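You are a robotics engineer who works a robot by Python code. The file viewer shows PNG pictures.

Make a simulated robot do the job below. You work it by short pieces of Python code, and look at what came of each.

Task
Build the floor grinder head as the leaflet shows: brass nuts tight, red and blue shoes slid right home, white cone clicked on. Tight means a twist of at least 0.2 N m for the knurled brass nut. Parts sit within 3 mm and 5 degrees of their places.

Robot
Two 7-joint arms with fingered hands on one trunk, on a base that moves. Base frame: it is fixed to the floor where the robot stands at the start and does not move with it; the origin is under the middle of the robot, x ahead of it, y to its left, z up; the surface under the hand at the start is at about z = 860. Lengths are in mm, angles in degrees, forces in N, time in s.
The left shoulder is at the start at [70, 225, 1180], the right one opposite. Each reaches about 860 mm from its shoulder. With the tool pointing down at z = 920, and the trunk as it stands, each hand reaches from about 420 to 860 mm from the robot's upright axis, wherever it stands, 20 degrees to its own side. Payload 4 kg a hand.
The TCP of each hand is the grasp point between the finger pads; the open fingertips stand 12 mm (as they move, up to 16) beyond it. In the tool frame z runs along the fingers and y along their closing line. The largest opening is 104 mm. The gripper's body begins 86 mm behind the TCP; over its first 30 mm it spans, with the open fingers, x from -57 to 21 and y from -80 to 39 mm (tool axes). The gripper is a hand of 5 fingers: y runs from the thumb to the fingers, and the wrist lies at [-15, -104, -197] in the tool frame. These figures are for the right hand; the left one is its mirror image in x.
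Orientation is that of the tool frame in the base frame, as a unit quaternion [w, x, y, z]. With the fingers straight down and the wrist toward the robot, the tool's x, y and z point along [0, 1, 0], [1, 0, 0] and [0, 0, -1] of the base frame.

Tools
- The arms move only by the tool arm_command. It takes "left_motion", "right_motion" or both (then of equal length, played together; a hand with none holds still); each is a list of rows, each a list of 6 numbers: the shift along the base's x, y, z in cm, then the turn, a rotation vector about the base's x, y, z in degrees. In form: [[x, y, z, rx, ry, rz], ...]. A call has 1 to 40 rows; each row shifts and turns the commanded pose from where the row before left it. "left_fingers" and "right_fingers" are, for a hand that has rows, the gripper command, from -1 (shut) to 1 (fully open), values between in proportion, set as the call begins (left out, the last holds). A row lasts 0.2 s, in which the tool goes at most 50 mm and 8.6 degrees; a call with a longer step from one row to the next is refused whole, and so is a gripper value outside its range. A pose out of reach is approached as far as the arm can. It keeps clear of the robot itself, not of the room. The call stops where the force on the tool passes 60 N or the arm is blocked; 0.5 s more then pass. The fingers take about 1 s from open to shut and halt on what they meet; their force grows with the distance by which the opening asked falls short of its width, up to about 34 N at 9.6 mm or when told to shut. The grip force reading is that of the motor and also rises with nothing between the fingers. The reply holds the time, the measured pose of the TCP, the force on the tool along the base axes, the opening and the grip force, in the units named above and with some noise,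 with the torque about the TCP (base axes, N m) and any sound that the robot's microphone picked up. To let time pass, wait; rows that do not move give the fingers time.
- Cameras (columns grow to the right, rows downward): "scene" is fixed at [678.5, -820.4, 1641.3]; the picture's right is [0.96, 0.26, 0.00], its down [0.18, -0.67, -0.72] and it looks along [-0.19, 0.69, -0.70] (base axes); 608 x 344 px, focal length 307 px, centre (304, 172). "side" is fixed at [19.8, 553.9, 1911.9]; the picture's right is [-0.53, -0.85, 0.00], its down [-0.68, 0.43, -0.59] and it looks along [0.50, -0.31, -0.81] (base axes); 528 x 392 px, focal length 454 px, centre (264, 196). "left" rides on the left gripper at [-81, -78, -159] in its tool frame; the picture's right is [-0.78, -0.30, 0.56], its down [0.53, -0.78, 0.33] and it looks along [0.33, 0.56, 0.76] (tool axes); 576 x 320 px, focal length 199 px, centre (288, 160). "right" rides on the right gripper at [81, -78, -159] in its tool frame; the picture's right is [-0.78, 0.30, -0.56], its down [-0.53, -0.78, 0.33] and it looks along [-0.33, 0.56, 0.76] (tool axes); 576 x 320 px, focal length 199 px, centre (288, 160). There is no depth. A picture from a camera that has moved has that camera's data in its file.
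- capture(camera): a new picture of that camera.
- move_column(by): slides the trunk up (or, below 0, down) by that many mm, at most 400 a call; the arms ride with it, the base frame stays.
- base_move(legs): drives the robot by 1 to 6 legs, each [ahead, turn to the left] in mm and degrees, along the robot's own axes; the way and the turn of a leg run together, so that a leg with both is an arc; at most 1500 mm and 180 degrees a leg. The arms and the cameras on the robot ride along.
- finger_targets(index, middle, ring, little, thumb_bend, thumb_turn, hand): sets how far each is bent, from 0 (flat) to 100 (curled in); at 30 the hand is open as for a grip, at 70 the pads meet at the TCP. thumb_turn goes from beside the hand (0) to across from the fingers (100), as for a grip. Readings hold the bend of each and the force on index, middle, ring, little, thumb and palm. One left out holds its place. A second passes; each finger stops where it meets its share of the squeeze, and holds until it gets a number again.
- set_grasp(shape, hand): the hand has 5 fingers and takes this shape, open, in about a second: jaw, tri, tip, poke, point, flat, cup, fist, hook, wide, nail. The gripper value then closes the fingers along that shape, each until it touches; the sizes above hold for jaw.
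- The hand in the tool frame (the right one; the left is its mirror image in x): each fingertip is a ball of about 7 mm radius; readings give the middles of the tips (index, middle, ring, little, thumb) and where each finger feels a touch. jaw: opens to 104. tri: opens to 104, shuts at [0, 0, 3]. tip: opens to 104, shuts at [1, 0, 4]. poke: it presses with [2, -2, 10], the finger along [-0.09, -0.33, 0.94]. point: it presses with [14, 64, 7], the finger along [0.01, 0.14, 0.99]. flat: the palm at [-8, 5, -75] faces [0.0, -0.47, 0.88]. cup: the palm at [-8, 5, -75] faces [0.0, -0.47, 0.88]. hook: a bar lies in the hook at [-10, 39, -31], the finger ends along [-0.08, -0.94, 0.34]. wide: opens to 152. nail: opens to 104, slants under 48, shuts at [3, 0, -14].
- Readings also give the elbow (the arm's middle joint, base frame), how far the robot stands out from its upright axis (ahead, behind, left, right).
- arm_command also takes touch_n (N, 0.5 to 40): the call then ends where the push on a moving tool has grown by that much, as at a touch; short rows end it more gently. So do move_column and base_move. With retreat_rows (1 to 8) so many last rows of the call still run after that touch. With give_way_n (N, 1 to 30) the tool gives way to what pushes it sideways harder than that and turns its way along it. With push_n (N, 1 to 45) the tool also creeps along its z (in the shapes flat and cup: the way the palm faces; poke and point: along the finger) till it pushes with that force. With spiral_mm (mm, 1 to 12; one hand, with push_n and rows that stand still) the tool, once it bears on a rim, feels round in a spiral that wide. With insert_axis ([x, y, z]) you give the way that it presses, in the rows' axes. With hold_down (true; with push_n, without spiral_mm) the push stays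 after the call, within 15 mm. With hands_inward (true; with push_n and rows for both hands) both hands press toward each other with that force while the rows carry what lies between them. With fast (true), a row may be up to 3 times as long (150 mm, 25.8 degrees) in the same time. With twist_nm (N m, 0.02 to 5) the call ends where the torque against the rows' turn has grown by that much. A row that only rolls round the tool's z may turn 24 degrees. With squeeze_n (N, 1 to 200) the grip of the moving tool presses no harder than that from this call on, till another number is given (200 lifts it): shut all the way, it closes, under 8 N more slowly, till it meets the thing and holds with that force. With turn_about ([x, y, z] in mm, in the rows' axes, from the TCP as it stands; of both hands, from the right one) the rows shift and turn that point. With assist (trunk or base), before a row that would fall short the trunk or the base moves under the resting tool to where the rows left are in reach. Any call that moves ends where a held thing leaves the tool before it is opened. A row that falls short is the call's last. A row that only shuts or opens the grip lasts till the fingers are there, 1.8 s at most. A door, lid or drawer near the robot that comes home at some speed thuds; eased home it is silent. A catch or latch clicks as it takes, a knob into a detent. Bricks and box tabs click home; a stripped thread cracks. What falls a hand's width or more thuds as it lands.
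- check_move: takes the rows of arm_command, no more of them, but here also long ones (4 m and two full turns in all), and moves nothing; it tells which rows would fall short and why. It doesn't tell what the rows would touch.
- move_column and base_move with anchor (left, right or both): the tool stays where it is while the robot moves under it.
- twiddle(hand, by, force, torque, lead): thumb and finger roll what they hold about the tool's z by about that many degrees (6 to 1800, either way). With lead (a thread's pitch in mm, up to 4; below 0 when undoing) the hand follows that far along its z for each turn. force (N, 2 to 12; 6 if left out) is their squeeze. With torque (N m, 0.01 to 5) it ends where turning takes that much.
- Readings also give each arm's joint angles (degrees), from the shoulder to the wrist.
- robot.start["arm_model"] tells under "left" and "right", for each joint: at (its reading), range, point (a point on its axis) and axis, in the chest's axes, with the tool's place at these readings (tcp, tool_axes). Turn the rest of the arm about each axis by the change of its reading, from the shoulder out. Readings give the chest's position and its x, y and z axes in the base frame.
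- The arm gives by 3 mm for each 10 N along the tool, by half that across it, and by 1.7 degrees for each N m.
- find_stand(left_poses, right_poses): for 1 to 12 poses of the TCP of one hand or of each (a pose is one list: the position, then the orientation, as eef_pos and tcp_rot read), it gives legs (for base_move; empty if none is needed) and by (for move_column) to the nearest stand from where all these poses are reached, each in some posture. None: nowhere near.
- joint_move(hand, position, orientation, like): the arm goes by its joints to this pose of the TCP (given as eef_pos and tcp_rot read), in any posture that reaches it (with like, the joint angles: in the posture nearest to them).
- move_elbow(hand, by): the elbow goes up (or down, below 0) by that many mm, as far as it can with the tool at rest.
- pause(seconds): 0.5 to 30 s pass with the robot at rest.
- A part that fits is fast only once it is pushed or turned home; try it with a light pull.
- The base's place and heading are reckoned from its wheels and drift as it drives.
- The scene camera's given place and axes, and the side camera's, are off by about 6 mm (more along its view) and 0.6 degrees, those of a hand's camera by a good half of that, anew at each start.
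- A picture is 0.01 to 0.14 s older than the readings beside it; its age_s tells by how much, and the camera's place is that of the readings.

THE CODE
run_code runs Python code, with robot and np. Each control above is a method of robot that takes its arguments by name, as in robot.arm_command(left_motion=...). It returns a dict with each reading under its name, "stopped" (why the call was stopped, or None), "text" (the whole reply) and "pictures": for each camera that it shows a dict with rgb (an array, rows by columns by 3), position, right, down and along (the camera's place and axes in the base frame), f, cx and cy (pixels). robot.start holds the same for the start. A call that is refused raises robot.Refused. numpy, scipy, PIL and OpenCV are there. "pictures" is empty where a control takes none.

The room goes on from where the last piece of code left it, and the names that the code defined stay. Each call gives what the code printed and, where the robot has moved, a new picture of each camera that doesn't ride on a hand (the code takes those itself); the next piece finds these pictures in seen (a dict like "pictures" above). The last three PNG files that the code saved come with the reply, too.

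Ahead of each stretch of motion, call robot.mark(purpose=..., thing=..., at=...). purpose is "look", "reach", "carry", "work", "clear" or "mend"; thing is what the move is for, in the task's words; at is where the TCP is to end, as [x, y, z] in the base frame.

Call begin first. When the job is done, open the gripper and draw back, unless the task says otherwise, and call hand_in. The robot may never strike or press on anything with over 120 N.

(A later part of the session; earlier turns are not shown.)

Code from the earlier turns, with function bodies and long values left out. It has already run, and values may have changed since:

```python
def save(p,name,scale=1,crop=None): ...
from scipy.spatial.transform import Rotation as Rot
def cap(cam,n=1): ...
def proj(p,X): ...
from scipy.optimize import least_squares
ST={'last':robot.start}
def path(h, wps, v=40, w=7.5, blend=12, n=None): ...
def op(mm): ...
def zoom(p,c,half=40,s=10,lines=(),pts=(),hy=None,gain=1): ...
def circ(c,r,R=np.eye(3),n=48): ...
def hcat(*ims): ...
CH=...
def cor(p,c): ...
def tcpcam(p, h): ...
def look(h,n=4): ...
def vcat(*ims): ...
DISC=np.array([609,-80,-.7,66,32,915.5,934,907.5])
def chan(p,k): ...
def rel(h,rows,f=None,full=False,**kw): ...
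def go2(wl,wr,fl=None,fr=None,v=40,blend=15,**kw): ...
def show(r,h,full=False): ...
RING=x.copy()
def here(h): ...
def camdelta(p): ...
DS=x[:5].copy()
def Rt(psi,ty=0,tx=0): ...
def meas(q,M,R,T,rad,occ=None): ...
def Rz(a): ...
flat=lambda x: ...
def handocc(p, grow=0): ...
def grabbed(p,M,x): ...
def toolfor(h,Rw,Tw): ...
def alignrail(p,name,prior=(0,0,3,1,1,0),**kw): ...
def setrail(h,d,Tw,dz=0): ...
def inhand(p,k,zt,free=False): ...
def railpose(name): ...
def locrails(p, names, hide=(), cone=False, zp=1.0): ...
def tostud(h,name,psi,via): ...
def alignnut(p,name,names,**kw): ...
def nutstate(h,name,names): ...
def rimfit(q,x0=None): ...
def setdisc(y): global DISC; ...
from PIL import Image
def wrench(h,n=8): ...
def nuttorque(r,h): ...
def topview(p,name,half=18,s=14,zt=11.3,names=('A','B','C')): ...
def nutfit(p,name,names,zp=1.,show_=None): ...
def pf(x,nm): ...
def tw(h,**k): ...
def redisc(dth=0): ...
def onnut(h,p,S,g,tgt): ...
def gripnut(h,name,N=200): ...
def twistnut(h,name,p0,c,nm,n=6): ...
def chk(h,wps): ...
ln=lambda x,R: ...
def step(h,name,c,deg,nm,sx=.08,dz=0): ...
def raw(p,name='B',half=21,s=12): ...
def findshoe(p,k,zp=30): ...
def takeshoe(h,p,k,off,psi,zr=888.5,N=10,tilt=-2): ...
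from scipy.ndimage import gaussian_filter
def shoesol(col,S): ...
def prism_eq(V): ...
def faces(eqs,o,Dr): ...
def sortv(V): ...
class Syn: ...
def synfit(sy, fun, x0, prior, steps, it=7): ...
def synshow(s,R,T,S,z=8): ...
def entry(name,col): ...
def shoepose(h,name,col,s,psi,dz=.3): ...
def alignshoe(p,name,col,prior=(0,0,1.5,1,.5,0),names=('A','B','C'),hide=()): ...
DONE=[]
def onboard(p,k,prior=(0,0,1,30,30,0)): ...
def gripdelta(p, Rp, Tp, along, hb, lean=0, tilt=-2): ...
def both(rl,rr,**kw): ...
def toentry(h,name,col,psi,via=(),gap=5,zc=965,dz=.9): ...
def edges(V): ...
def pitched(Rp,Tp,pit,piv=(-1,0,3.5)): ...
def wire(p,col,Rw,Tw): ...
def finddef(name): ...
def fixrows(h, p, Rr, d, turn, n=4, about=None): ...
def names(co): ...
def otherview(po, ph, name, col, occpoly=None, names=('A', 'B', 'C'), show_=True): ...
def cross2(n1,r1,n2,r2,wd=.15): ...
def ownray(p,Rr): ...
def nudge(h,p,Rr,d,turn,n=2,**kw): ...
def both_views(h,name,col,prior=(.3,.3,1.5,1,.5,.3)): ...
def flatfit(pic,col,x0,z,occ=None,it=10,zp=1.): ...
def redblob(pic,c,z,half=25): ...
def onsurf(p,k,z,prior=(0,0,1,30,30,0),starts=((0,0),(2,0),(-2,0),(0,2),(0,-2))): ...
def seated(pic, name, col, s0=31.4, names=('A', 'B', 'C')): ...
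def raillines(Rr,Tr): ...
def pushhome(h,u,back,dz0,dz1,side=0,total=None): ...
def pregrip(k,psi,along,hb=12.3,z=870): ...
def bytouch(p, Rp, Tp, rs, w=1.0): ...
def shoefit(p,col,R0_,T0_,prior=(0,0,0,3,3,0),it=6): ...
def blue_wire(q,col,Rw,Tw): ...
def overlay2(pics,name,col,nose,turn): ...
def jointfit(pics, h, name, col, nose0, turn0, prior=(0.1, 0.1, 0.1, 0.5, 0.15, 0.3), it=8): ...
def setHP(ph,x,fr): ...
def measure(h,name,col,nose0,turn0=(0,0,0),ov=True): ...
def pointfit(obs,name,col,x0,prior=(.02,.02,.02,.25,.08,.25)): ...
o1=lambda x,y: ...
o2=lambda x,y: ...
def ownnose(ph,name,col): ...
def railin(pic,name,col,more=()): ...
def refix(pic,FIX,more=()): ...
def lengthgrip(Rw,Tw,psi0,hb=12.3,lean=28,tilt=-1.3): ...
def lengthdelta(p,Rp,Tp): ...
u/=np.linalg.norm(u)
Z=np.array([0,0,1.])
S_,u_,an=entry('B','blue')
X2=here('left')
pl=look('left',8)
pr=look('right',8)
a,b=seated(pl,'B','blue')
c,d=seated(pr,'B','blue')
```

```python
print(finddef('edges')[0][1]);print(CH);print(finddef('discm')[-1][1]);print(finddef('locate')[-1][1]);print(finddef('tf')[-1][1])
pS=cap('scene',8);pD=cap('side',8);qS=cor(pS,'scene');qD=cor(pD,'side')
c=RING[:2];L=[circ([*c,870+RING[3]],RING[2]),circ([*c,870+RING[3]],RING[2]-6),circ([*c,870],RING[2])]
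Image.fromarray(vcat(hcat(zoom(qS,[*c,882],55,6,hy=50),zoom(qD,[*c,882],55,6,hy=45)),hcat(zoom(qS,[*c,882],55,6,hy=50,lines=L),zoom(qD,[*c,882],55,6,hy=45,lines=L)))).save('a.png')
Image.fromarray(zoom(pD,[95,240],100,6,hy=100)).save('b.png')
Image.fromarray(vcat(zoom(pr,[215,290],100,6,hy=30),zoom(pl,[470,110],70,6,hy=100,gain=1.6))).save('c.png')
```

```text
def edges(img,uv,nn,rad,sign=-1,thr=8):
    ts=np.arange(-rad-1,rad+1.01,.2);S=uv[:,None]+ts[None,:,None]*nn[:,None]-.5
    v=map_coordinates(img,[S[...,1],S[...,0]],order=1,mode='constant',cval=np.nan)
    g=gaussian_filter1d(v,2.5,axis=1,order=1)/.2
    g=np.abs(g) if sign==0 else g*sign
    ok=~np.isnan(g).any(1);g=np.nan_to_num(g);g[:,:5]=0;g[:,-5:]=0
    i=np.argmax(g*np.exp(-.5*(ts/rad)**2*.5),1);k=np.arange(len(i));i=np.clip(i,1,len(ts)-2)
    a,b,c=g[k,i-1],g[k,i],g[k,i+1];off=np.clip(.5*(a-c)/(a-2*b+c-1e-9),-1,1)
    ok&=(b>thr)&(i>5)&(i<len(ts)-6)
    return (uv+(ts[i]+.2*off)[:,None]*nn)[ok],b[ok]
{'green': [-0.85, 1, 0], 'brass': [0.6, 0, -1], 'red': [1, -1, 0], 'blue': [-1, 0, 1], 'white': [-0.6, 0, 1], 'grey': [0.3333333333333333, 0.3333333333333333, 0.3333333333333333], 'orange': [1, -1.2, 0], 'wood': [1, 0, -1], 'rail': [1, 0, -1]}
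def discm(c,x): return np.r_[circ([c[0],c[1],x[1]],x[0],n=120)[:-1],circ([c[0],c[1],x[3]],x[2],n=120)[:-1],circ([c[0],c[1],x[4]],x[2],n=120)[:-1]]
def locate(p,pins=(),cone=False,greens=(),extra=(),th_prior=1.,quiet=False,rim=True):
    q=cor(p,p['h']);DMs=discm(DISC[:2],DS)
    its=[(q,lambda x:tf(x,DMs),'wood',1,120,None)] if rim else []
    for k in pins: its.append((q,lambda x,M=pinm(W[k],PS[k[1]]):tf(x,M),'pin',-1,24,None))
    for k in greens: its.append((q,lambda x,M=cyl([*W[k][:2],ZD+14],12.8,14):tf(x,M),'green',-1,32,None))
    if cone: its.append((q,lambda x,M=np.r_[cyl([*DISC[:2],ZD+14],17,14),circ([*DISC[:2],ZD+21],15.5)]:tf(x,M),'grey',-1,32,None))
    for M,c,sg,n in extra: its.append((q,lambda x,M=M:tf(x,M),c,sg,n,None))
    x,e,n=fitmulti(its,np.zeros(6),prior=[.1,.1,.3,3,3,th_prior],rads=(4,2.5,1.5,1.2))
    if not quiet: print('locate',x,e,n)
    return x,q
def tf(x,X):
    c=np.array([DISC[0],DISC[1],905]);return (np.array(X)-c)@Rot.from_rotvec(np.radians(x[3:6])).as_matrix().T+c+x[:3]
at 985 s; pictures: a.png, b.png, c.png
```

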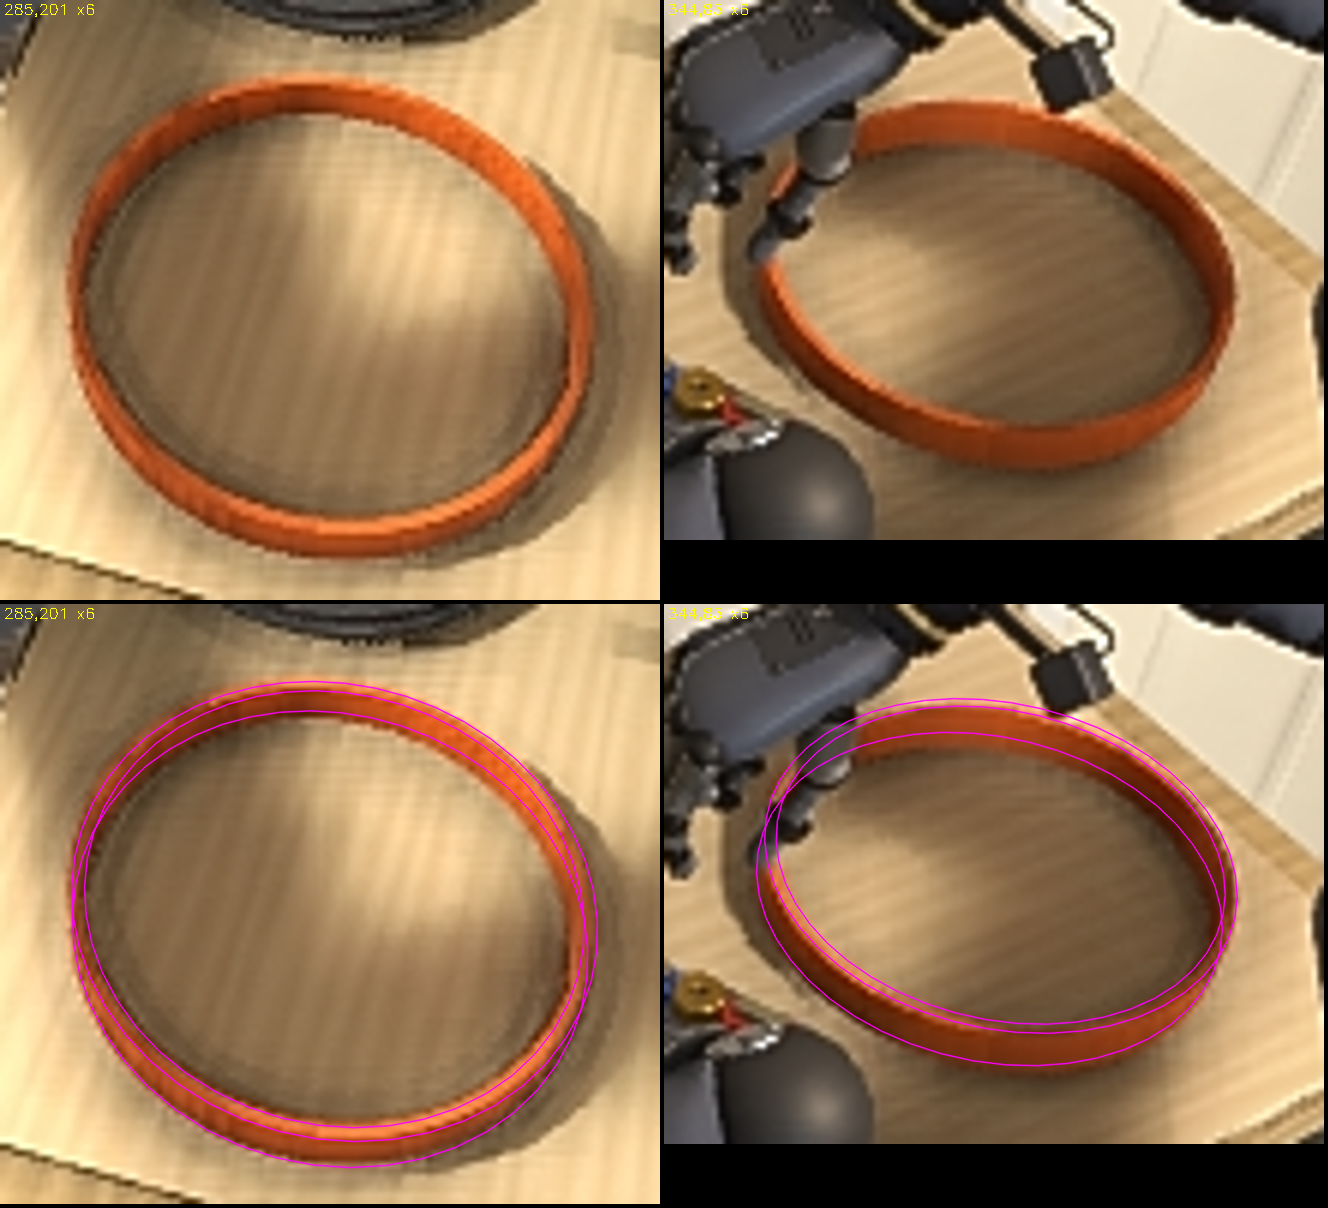

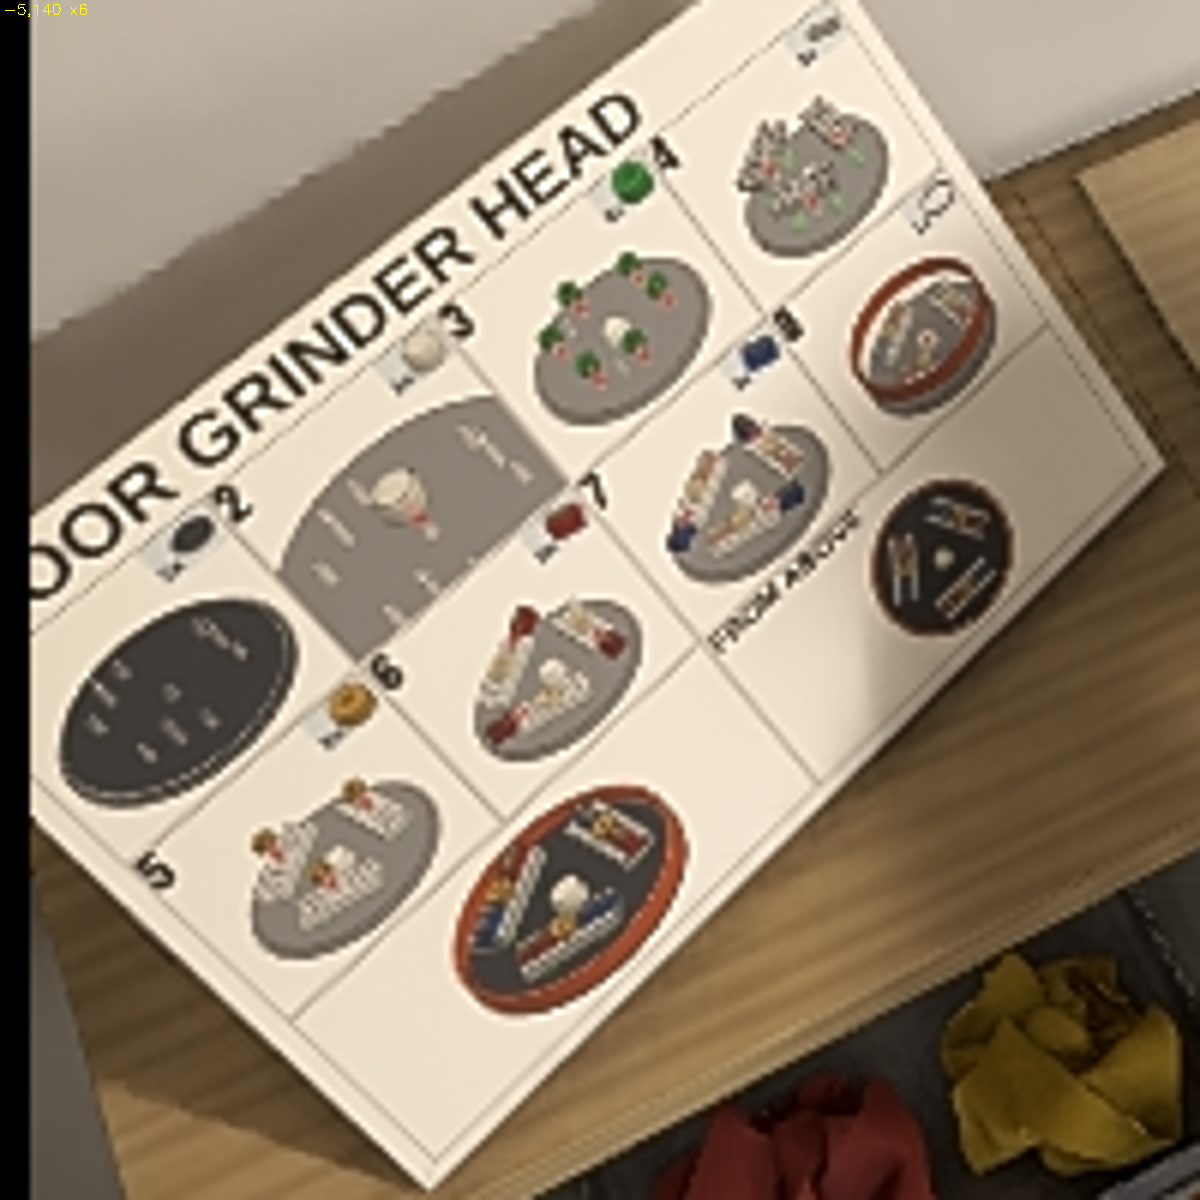

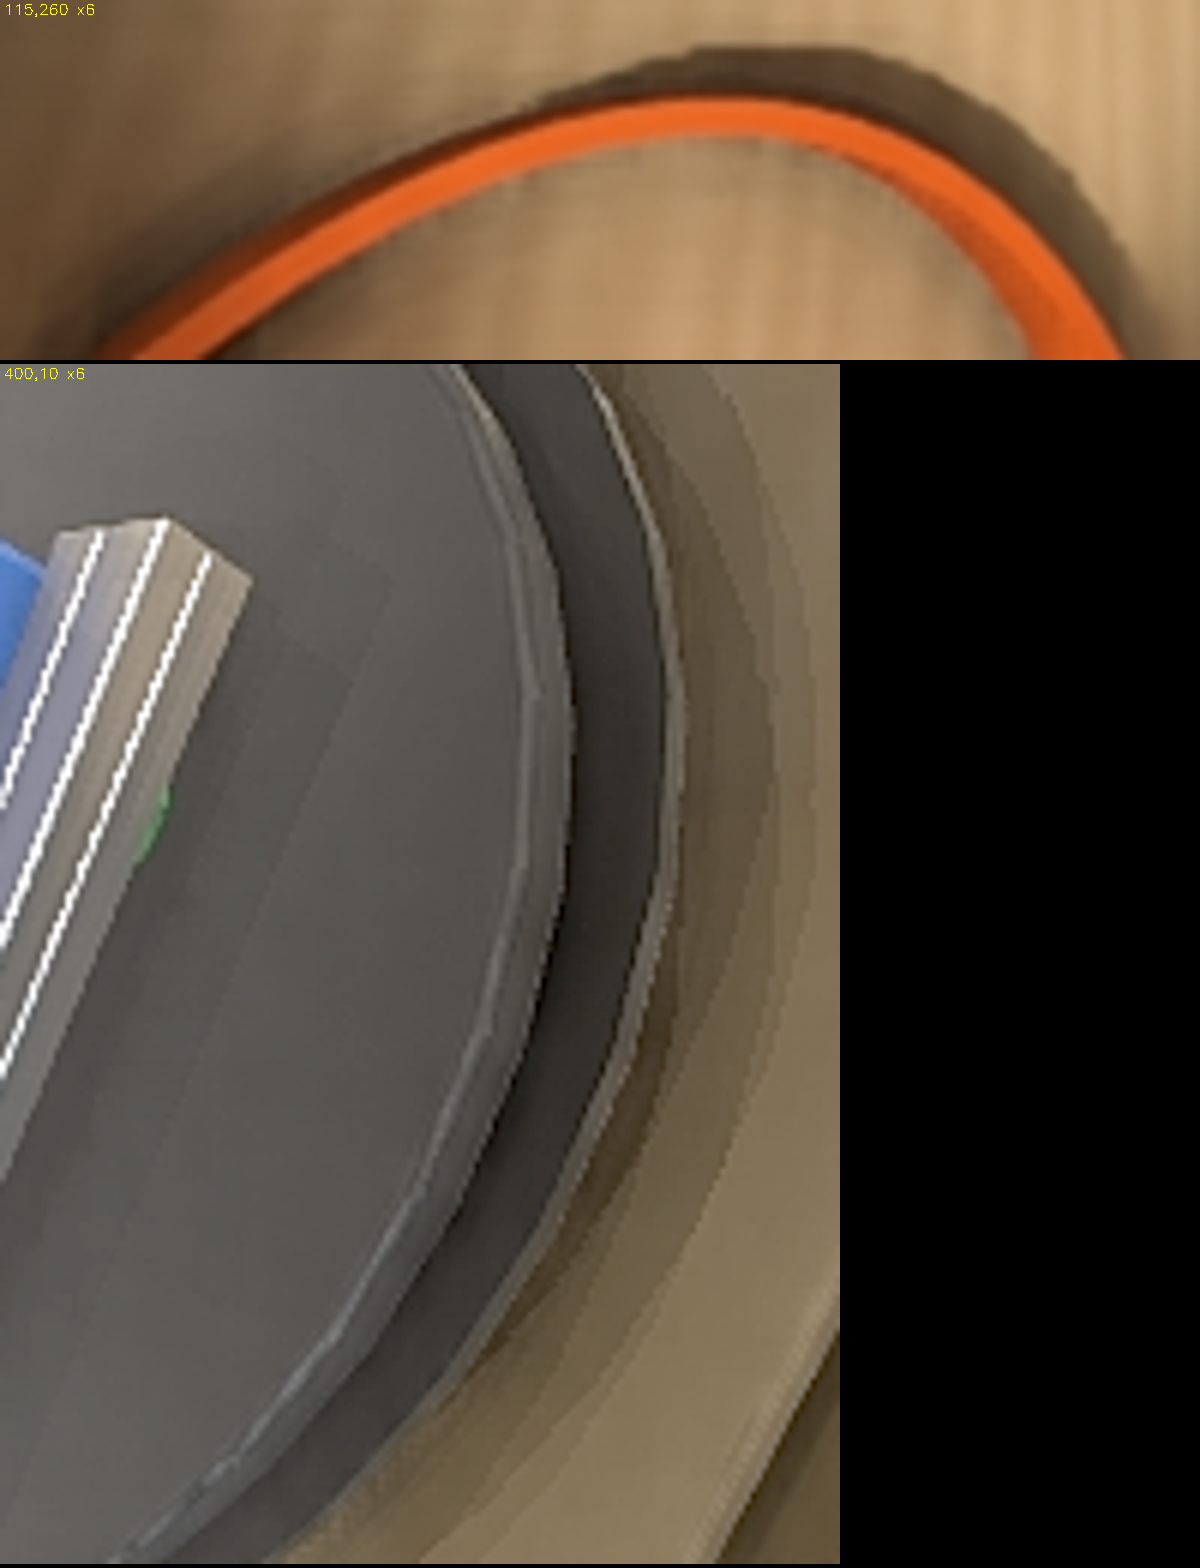

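```python
print(finddef('hull2')[-1][1]);print(finddef('sdist')[-1][1]);print(finddef('resamp')[-1][1])
def orng(p):
    g=p['rgb'].astype(float)+3;return gaussian_filter(200*(g[...,0]-g[...,1])/(g[...,0]+g[...,1]+g[...,2]),.3)
from scipy.ndimage import gaussian_filter
def ringcurves(x,n=180):
    # x: cx,cy,zbottom,rx,ry,Rout,Rin,H
    Q=Rot.from_rotvec(np.radians([x[3],x[4],0])).as_matrix();c=np.array(x[:3]);up=Q[:,2]*x[7]
    return dict(ob=circ(c,x[5],Q,n),ot=circ(c+up,x[5],Q,n),ib=circ(c,x[6],Q,n),it=circ(c+up,x[6],Q,n))
def ringsil(q,x,n=180):
    # silhouette points of the ring: (curve, index, side) for those on the outline
    C=ringcurves(x,n);Q=Rot.from_rotvec(np.radians([x[3],x[4],0])).as_matrix();o=Q.T@(q['position']-x[:3])
    a=np.linspace(0,2*np.pi,n+1)[:-1];d=o[0]*np.cos(a)+o[1]*np.sin(a);out=[]
    for k,m,sg in(('ob',d>x[5]+8,1),('ot',d<x[5]-8,1),('it',d>x[6]+8,-1),('ib',d<x[6]-8,-1)):
        X=C[k][:-1];m=m&((X-q['position'])@q['along']>30);uv=proj(q,X);T=proj(q,X+(C[k][1:]-X)*.01)-uv;N=np.c_[T[:,1],-T[:,0]];N/=np.linalg.norm(N,axis=1)[:,None]
        e=proj(q,X+.05*(np.c_[np.cos(a),np.sin(a),0*a]@Q.T))-uv;N*=np.sign((N*e).sum(1))[:,None]*sg
        m&=(uv[:,0]>4)&(uv[:,1]>4)&(uv[:,0]<q['rgb'].shape[1]-4)&(uv[:,1]<q['rgb'].shape[0]-4)
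        out.append((k,np.where(m)[0],uv[m],N[m]))
    return out
def ringmeas(q,x,rad,im,occ=None,thr=6):
    M=[]
    for k,idx,uv,N in ringsil(q,x):
        for i,u1,n1 in zip(idx,uv,N):
            if occ is not None and occ(u1[None])[0]: continue
            E,b=edges(im,u1[None],n1[None],rad,-1,thr)
            if len(E): M.append((k,i,E[0],n1))
    return M
def ringres(q,x,M):
    C={k:proj(q,v) for k,v in ringcurves(x).items()};return np.array([(C[k][i]-e)@n1 for k,i,e,n1 in M])
def ringfit(qs,x0,prior,rads=(4,2.5,1.5,1.2),occs=None):
    x=np.array(x0,float);x0=x.copy();ims=[orng(q) for q in qs];occs=occs or [None]*len(qs)
    for rad in rads:
        Ms=[ringmeas(q,x,rad,im,oc) for q,im,oc in zip(qs,ims,occs)]
        s=least_squares(lambda y:np.concatenate([ringres(q,y,M) for q,M in zip(qs,Ms)]+[(y-x0)*np.array(prior)]),x,loss='soft_l1',f_scale=.3);x=s.x
    print('ring',x,round(float(np.median(np.abs(s.fun))),2),[len(M) for M in Ms]);return x
xr0=[654.2,-342.7,870,0,0,121,115,24]
for qs in([qS],[qD],[qS,qD]): xr=ringfit(qs,xr0,[.01,.01,30,30,30,.1,.1,.1])
qr=cor(pr,'right');ringfit([qr],xr,[.3,.3,30,30,30,30,.1,1]);
```

```text
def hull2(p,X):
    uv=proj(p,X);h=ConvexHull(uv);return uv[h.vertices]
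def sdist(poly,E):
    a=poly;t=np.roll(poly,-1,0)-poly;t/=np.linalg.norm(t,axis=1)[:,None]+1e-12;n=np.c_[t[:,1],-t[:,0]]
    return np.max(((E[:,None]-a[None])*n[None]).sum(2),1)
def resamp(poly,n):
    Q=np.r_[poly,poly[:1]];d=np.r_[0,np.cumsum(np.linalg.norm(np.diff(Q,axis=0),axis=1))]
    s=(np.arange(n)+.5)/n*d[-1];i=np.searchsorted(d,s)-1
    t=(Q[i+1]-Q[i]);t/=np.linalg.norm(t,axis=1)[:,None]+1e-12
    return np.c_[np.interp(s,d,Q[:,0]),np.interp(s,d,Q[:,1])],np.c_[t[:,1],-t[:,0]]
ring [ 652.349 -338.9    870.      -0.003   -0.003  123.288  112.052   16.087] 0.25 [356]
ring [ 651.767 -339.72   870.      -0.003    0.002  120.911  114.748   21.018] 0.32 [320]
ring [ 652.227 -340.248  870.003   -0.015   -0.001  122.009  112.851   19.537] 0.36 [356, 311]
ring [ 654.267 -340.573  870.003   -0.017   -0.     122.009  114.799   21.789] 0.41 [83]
at 985 s; pictures: none, as the robot has not moved
```

```python
def orng(p): return chan(p,'orange')
for qs in([qS],[qD],[qS,qD]): xr=ringfit(qs,xr0,[.01,.01,30,30,30,.1,.1,.1])
ringfit([qr],xr,[.3,.3,30,30,30,30,.1,1]);
def gpose(c,zt,th,lean=10,Rm=118):
    e=np.array([np.cos(np.radians(th)),np.sin(np.radians(th)),0]);c=np.array([c[0],c[1],zt])
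    return (c+e*Rm,Rt(th-180,0,-lean)),(c-e*Rm,Rt(th,0,-lean))
(a,Ra),(b,Rb)=gpose(xr[:2],890,90);print(Ra,Rb)
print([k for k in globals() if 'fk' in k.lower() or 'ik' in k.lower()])
print(ST['last']['left_joint angles'],ST['last']['right_joint angles'],{k:v for k,v in ST['last'].items() if 'chest' in k})
```

```text
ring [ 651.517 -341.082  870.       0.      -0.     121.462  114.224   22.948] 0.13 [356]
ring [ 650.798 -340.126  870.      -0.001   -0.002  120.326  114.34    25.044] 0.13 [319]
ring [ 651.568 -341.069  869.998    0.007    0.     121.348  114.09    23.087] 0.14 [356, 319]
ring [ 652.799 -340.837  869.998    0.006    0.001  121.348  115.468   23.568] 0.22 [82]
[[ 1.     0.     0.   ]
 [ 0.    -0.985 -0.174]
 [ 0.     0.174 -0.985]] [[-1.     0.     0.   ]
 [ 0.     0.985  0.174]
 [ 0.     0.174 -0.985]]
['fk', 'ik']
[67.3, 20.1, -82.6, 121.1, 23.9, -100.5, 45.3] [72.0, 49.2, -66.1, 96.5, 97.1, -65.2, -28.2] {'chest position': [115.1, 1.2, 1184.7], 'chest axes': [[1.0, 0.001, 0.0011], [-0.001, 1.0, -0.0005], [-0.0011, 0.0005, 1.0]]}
at 985 s; pictures: none, as the robot has not moved
```

```python
print(finddef('fk')[-1][1]);print(finddef('ik')[-1][1])
def chk2(wl,wr,v=45):
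    n=max(len(path('left',wl,v)[0]),len(path('right',wr,v)[0]))
    a,_=path('left',wl,v,n=n);b,_=path('right',wr,v,n=n)
    r=robot.check_move(left_motion=a,right_motion=b);print(n,r['text'][:500]);return r
cr=xr[:2];cd=np.array([606.5,-63.3])
for th0,th1 in((90,116),(90,56),(80,56),(70,56),(100,116)):
    (a,Ra),(b,Rb)=gpose(cr,890,th0);(a1,Ra1),(b1,Rb1)=gpose(cd,908,th1)
    print(th0,th1)
    try: chk2([(here('left')+Z*50,None),(a+Z*70,Ra),(a,Ra),(a+Z*80,Ra),(a1+Z*60,Ra1),(a1,Ra1)],[(here('right')+Z*5,None),(b+Z*70,Rb),(b,Rb),(b+Z*80,Rb),(b1+Z*60,Rb1),(b1,Rb1)])
    except Exception as e: print(e)
```

```text
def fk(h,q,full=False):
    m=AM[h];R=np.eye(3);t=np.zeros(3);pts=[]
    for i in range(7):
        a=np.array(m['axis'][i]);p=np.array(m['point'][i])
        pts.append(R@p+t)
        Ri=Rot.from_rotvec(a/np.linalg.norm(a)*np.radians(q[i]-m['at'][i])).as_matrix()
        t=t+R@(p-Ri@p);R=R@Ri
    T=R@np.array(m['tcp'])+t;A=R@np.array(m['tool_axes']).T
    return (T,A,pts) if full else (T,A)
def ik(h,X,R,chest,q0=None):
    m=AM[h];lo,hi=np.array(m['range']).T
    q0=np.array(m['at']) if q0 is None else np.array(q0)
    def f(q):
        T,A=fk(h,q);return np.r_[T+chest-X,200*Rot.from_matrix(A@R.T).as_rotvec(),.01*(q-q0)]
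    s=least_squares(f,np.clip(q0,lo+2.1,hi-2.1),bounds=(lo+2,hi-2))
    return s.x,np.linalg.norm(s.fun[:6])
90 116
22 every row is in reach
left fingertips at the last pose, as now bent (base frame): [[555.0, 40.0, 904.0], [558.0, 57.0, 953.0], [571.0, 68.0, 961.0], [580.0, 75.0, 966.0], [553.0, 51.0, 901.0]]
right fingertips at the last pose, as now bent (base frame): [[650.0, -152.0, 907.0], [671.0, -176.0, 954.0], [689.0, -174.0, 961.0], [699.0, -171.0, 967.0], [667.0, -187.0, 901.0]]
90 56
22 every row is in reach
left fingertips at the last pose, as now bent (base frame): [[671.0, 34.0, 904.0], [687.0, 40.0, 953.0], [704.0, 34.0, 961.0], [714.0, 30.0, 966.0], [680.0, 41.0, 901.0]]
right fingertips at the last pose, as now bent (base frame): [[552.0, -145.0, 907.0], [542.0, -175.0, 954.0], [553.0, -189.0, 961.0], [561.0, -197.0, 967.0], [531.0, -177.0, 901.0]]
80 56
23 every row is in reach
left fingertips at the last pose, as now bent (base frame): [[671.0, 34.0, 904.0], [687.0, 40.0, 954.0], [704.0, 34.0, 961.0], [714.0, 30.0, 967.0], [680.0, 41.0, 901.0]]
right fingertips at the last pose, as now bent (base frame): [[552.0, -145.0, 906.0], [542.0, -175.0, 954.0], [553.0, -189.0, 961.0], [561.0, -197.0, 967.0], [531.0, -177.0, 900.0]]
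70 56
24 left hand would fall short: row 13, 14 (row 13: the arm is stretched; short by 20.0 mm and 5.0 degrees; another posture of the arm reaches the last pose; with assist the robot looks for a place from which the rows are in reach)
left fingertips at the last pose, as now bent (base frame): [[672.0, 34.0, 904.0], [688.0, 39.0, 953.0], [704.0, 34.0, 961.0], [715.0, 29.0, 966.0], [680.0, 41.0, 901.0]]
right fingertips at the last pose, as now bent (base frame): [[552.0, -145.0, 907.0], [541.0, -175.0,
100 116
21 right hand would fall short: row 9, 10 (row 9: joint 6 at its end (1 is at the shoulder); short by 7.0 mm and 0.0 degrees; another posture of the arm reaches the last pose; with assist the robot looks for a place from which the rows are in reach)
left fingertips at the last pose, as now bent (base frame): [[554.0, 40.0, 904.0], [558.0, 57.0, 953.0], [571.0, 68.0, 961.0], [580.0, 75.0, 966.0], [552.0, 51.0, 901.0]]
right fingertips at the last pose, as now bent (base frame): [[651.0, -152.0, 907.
at 985 s; pictures: scene, side
```

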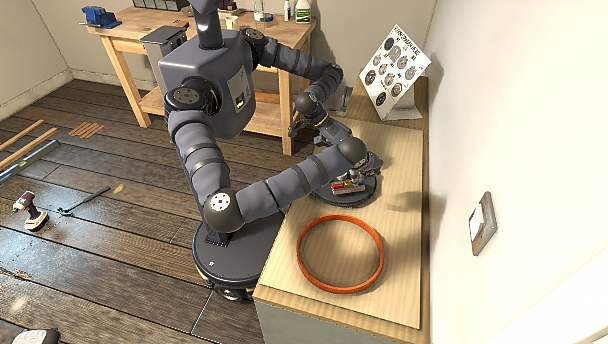

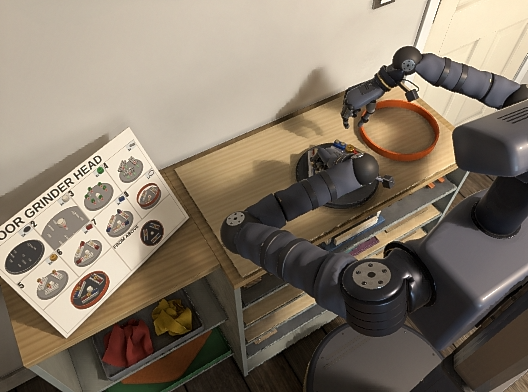

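```python
cr=np.array([651.8,-340.9]);TH0=85
(a,Ra),(b,Rb)=gpose(cr,888,TH0)
XL=here('left')
robot.mark(purpose='clear',thing='blue shoe',at=[float(v) for v in XL+u*7+Z*2])
r=rel('left',[list(u*3),list(u*4+Z*2)])
XL=here('left');XR=here('right')
wl=[(XL+Z*45+u*3,None),(XL+Z*62+[15,-45,0],None),(a+Z*78,Ra)]
wr=[(b+Z*78,Rb)]
chk2(wl,wr)
robot.mark(purpose='reach',thing='orange ring',at=[float(v) for v in a])
r=go2(wl,wr,v=40,blend=15)
r=robot.set_grasp(shape='tri',hand='left');ST['last']=r
r=robot.set_grasp(shape='tri',hand='right');ST['last']=r
for h in('left','right'): show(r,h,True)
pl=look('left');pr=look('right')
save(pl,'a.png',2);save(pr,'b.png',2)
```

```text
t 986.0 left pos [586.5, 23.3, 936.0] yaw -34.3 zax [0.287 0.377] F [0.4, -0.8, -0.4] T [0.01, -0.01, 0.0] w 0.0 gf 8.2 | stop: 
13 every row is in reach
left fingertips at the last pose, as now bent (base frame): [[660.0, -227.0, 964.0], [672.0, -212.0, 1022.0], [689.0, -209.0, 1028.0], [700.0, -209.0, 1034.0], [665.0, -218.0, 963.0]]
right fingertips at the last pose, as now bent (base frame): [[644.0, -439.0, 965.0], [650.0, -470.0, 1012.0], [666.0, -477.0, 1019.0], [677.0, -480.0, 1025.0], [641.0, -477.0, 959.0]]
t 989.5 left pos [662.1, -224.0, 966.9] yaw -94.7 zax [-0.019 -0.167] F [0.3, -0.7, 0.0] T [0.04, 0.01, 0.02] w 0.0 gf 8.4 | stop: 
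t 989.5 right pos [643.0, -458.5, 964.1] yaw 84.9 zax [0.018 0.177] F [-0.2, -0.8, 0.6] T [0.01, 0.03, 0.04] w 23.0 gf 0.0 | stop: 
t 991.7 left pos [663.5, -222.6, 967.0] yaw -94.7 zax [-0.021 -0.175] F [-0.2, -0.8, 0.5] T [0.0, -0.01, 0.01] w 100.7 gf 0.1 | stop: 
    tips [[-8.1, 58.2, 3.4], [8.2, 58.7, 4.1], [25.5, -6.1, -56.3], [35.4, -7.9, -61.7], [0.1, -59.9, 2.1]] ff [0.1, 0.0, 0.0, 0.1, 0.0, 0.1] 
    q [74.3, -9.3, -67.1, 51.1, 93.5, -63.4, -44.9] elbow [499.4, 152.4, 1101.9]
t 991.7 right pos [642.9, -458.2, 964.1] yaw 84.9 zax [0.016 0.175] F [0.4, -0.5, -0.1] T [-0.03, -0.01, -0.01] w 99.8 gf 0.1 | stop: 
    tips [[8.6, 57.8, 3.6], [-8.9, 52.8, 5.1], [-25.4, -7.3, -56.1], [-35.4, -7.4, -62.1], [0.2, -56.9, 1.5]] ff [0.0, 0.0, 0.0, 0.1, 0.0, 0.0] 
    q [66.3, 62.1, -55.6, 53.0, 120.6, -98.2, -92.5] elbow [348.5, -506.4, 1125.2]
at 992 s; pictures: scene, side, a.png, b.png
```

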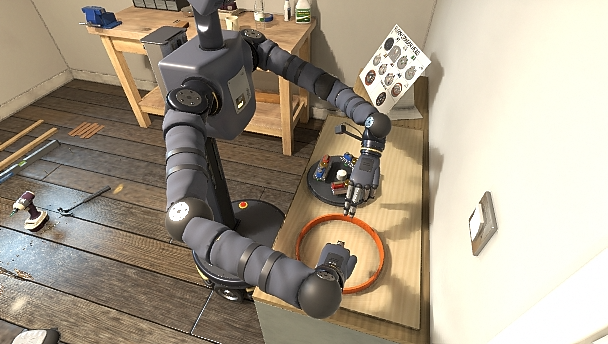

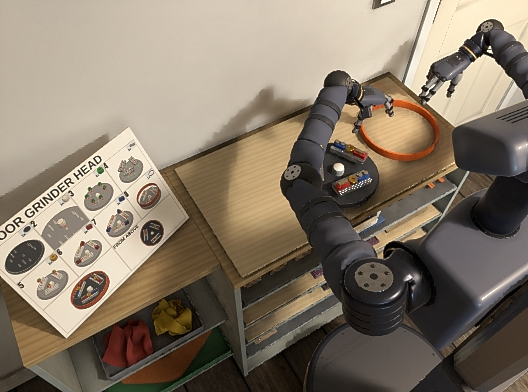

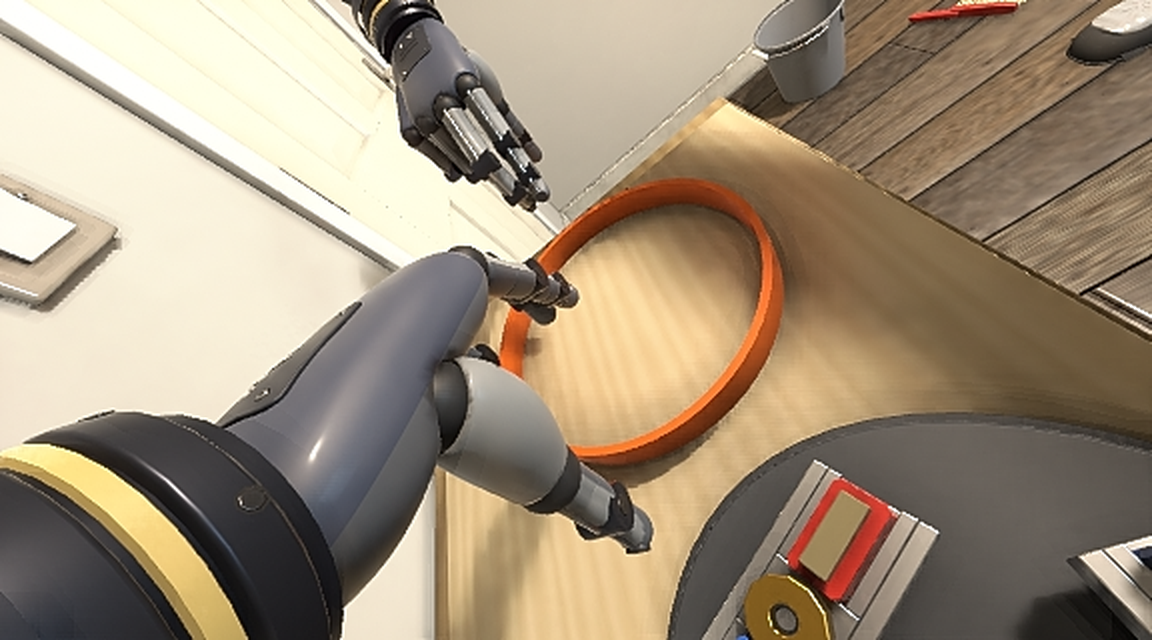

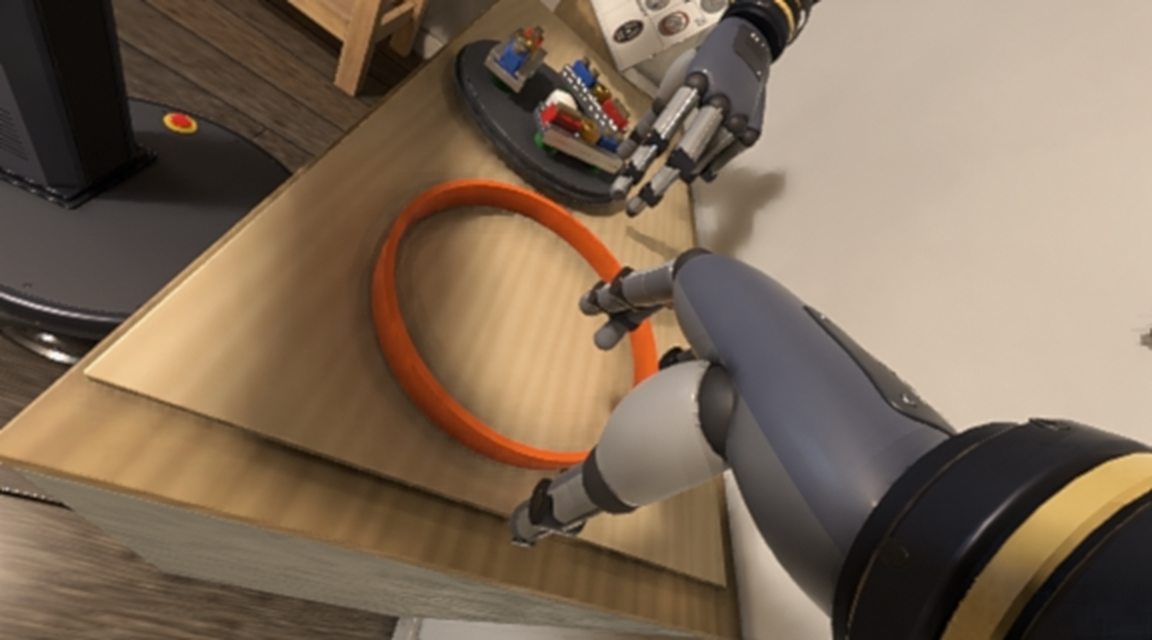

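```python
def occ_for(p,others=()):
    ho=handocc(p,2);q=cor(p,p['h'])
    def oc(uv):
        m=ho(uv,True);c=np.clip(uv.astype(int),0,[575,319])
        return m
    return oc
pl=look('left',6);pr=look('right',6);ql=cor(pl,'left');qr=cor(pr,'right')
x0=[*cr,870,0,0,121,115,23.5]
fits={}
for p,q in((pl,ql),(pr,qr)):
    ringfit([q],x0,[.01,.01,30,30,30,.05,.05,.05],occs=[occ_for(p)])
    fits[p['h']]=ringfit([q],x0,[.01,.01,.05,1,1,30,.3,.3],occs=[occ_for(p)]);print(camdelta(p))
Image.fromarray(hcat(*[zoom(q,fits[h][:3]+[0,0,10],80,4,hy=85,lines=list(ringcurves(fits[h]).values())) for h,q in(('left',ql),('right',qr))])).save('a.png')
```

```text
ring [ 651.804 -341.302  870.      -0.016    0.006  120.815  115.572   26.028] 0.13 [246]
ring [ 651.834 -342.396  868.769   -0.495    0.127  121.     115.488   26.098] 0.12 [246]
[-0.088  0.043  0.021]
ring [ 652.161 -341.35   870.       0.005    0.002  120.603  115.005   25.378] 0.13 [235]
ring [ 652.514 -340.388  868.928    0.212    0.033  121.     115.26    25.39 ] 0.11 [235]
[ 0.173 -1.527 -1.13 ]
at 992 s; pictures: a.png
```

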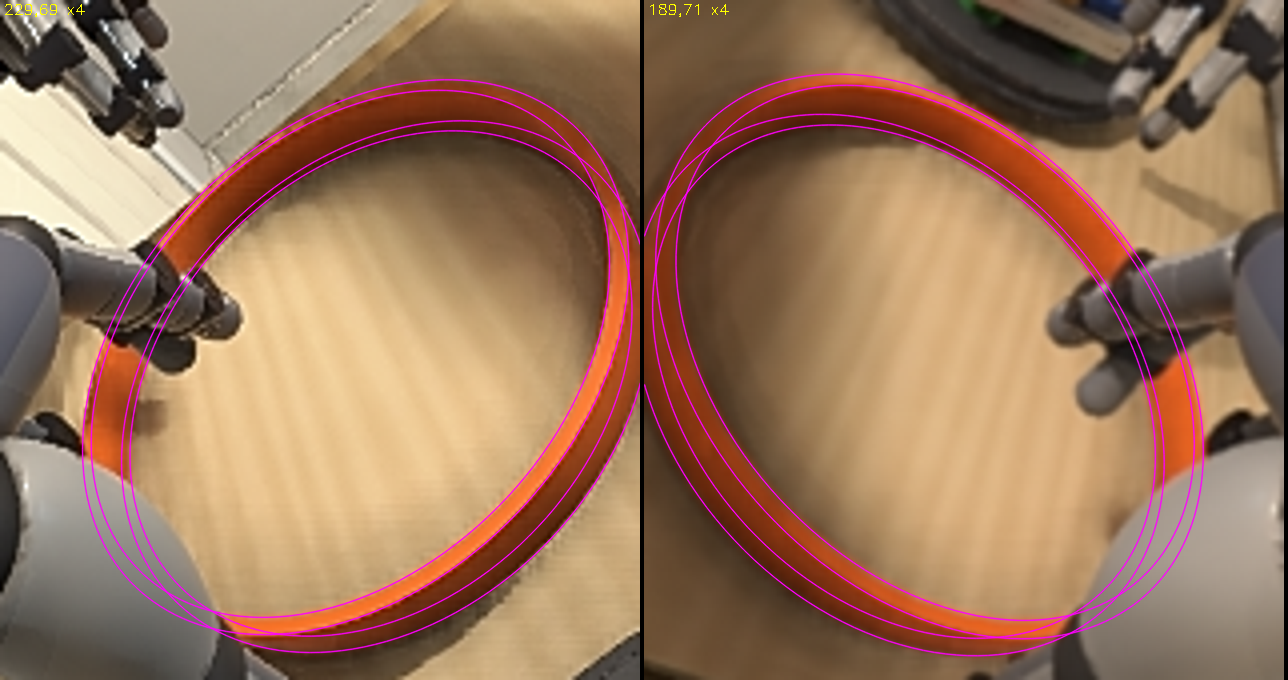

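```python
cr=np.array([652.0,-341.3]);(a,Ra),(b,Rb)=gpose(cr,889.5,TH0);b=b+[0,-.5,-1.5]
robot.mark(purpose='reach',thing='orange ring',at=[float(v) for v in a])
r=go2([(a,Ra)],[(b,Rb)],fl=op(22),fr=op(22),v=14)
for h in('left','right'): show(r,h,True)
pl=look('left',6);pr=look('right',6);ql=cor(pl,'left');qr=cor(pr,'right')
x0=[*cr,870,0,0,120.7,115.3,25.7]
def ringtool(p,x):
    # fingertip places against the ring: radius, height under the top, angle
    h=p['h'];T,R=tcpcam(p,h);Q=Rot.from_rotvec(np.radians([x[3],x[4],0])).as_matrix()
    P=(np.array(p['r'][h+'_fingertips'])[[0,1,4]]@R.T+T-x[:3])@Q
    print(h,'radius',np.hypot(P[:,0],P[:,1]),'under top',x[7]-P[:,2],'angle',np.degrees(np.arctan2(P[:,1],P[:,0])))
for p,q in((pl,ql),(pr,qr)):
    fits[p['h']]=ringfit([q],x0,[.01,.01,.05,1,1,30,.3,.3],occs=[occ_for(p)]);ringtool(p,fits[p['h']])
Image.fromarray(hcat(*[zoom(q,c_,60,5,hy=60) for c_,q in((a,ql),(b,qr))])).save('a.png')
Image.fromarray(hcat(*[zoom(q,c_,30,10,hy=30) for c_,q in((b,ql),(a,qr))])).save('b.png')
```

```text
t 993.6 left pos [662.5, -224.9, 889.5] yaw -95.2 zax [-0.02 -0.18] F [-0.4, 0.5, -0.4] T [-0.03, 0.01, 0.0] w 21.8 gf 0.0 | stop: 
t 993.6 right pos [641.7, -459.0, 889.0] yaw 84.8 zax [0.018 0.169] F [-0.1, 0.4, -1.1] T [-0.04, 0.02, 0.01] w 21.8 gf 0.0 | stop: 
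t 993.6 left pos [662.5, -224.9, 889.5] yaw -95.2 zax [-0.02 -0.18] F [-0.4, 0.5, -0.4] T [-0.03, 0.01, 0.0] w 21.8 gf 0.0 | stop: 
    tips [[-8.1, 16.5, 3.9], [8.9, 17.1, 4.2], [25.5, -6.1, -56.3], [36.1, -7.9, -62.7], [-0.2, -19.2, 4.0]] ff [0.1, 0.1, 0.1, 0.1, 0.1, 0.0] 
    q [72.8, -9.6, -81.2, 45.2, 107.1, -53.3, -55.0] elbow [495.5, 149.8, 1092.6]
t 993.6 right pos [641.7, -459.0, 889.0] yaw 84.8 zax [0.018 0.169] F [-0.1, 0.4, -1.1] T [-0.04, 0.02, 0.01] w 21.8 gf 0.0 | stop: 
    tips [[9.4, 17.7, 4.0], [-9.0, 18.4, 3.5], [-25.4, -7.3, -56.1], [-35.4, -7.4, -62.1], [0.1, -19.4, 2.9]] ff [0.0, 0.0, 0.0, 0.0, 0.0, 0.1] 
    q [58.9, 59.2, -55.9, 48.3, 120.1, -93.2, -100.5] elbow [349.5, -498.6, 1100.4]
ring [ 651.416 -342.629  869.211   -0.456    0.14   120.7    114.597   25.204] 0.11 [191]
left radius [101.199 100.879 136.128] under top [ 4.184  4.397 10.512] angle [88.644 78.987 84.363]
ring [ 651.254 -338.667  866.555    0.74    -0.039  120.7    115.136   26.628] 0.14 [186]
right radius [102.739 102.17  139.161] under top [3.483 2.846 8.168] angle [-100.184  -89.88   -95.036]
at 994 s; pictures: scene, side, a.png, b.png
```

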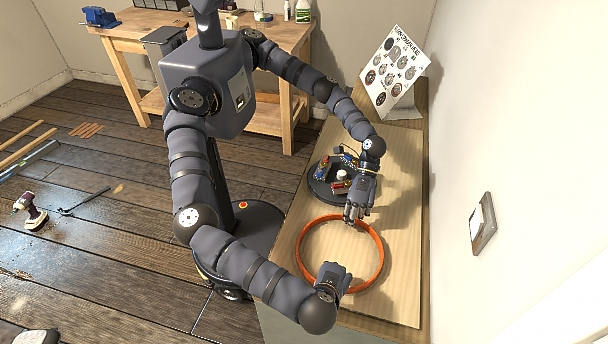

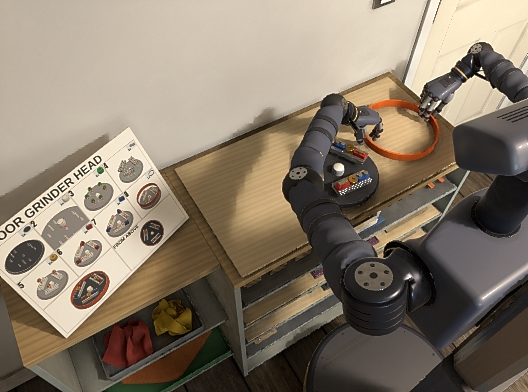

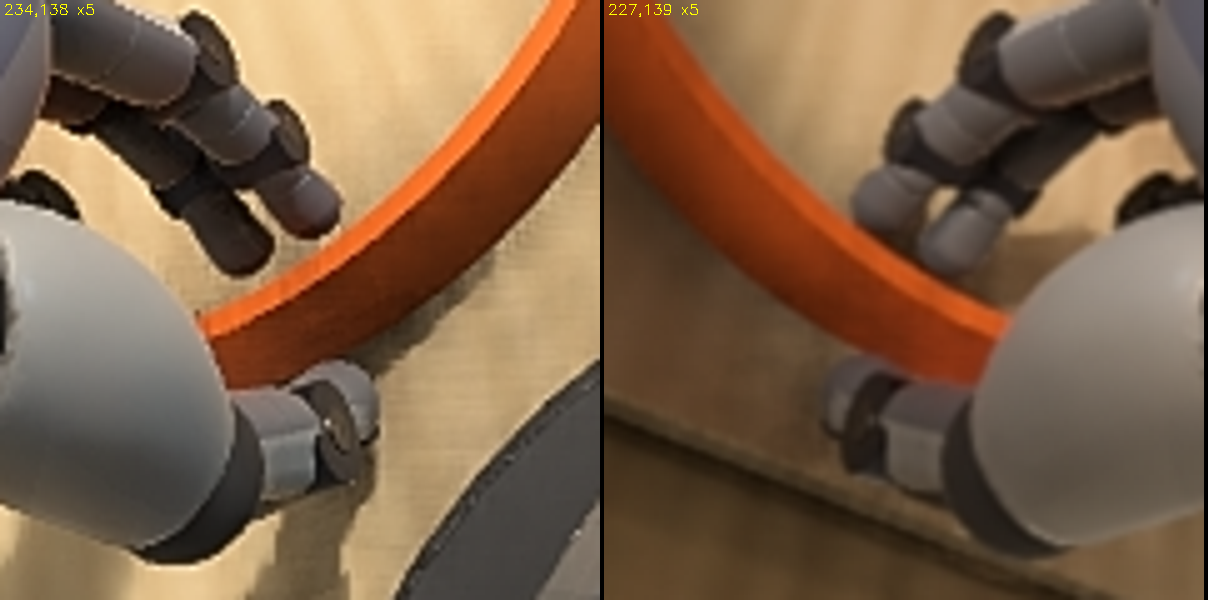

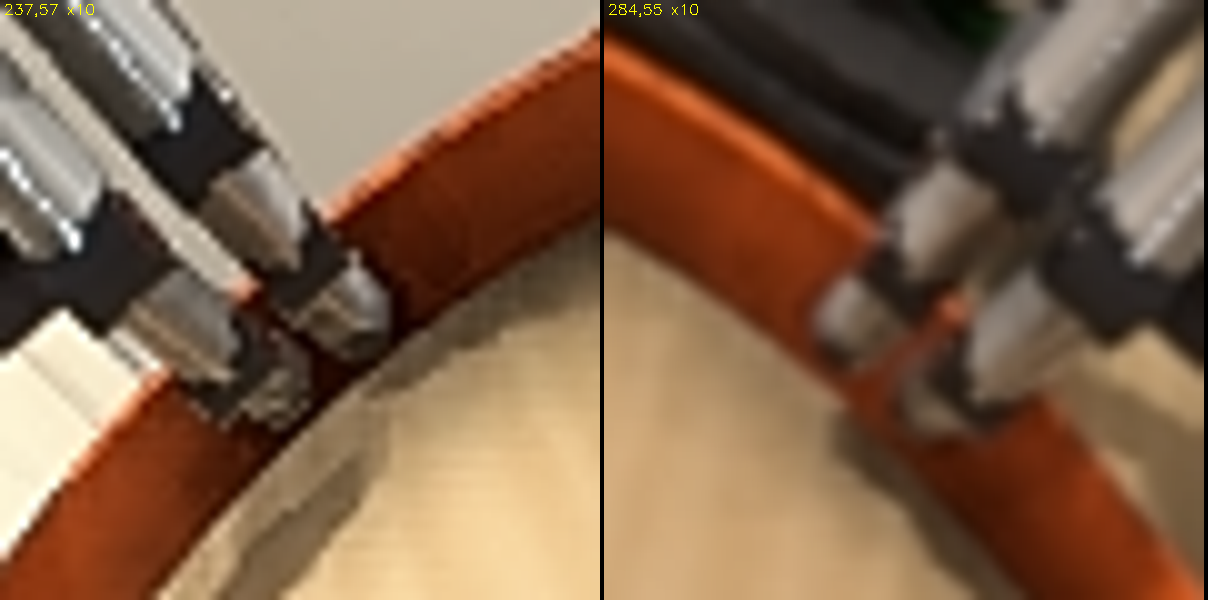

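```python
def tipsbase(p,idx=(0,1,4)):
    h=p['h'];T,R=tcpcam(p,h);return np.array(p['r'][h+'_fingertips'])[list(idx)]@R.T+T
def ballline(q,X,r=7):
    d=X-q['position'];d/=np.linalg.norm(d);e1=np.cross(d,[0,0,1]);e1/=np.linalg.norm(e1);return circ(X,r,np.c_[e1,np.cross(d,e1),d],24)
xf=np.array([652,-341.3,870,0,0,120.7,115.2,25.5])
for p in(pl,pr): ringtool(p,xf)
ims=[]
for q,po,c_,h in((ql,pr,b,'left'),(qr,pl,a,'right')):
    ims.append(zoom(q,c_,24,13,hy=24,gain=1.4,lines=[ballline(q,X) for X in tipsbase(po,(0,1))]+[ringcurves(xf)[k] for k in('it','ib')]))
im2=[]
for q,po,c_,h in((ql,pl,a,'left'),(qr,pr,b,'right')):
    im2.append(zoom(q,c_,39,8,hy=39,gain=1.2,lines=[ballline(q,X) for X in tipsbase(po)]+[ringcurves(xf)[k] for k in('it','ot','ob')]))
Image.fromarray(vcat(hcat(*ims),hcat(*im2))).save('a.png')
```

```text
left radius [100.022  99.632 134.864] under top [ 6.082  6.318 12.709] angle [88.934 79.16  84.544]
right radius [100.576  99.837 136.834] under top [ 7.121  6.485 12.287] angle [-100.846  -90.315  -95.44 ]
at 994 s; pictures: a.png
```

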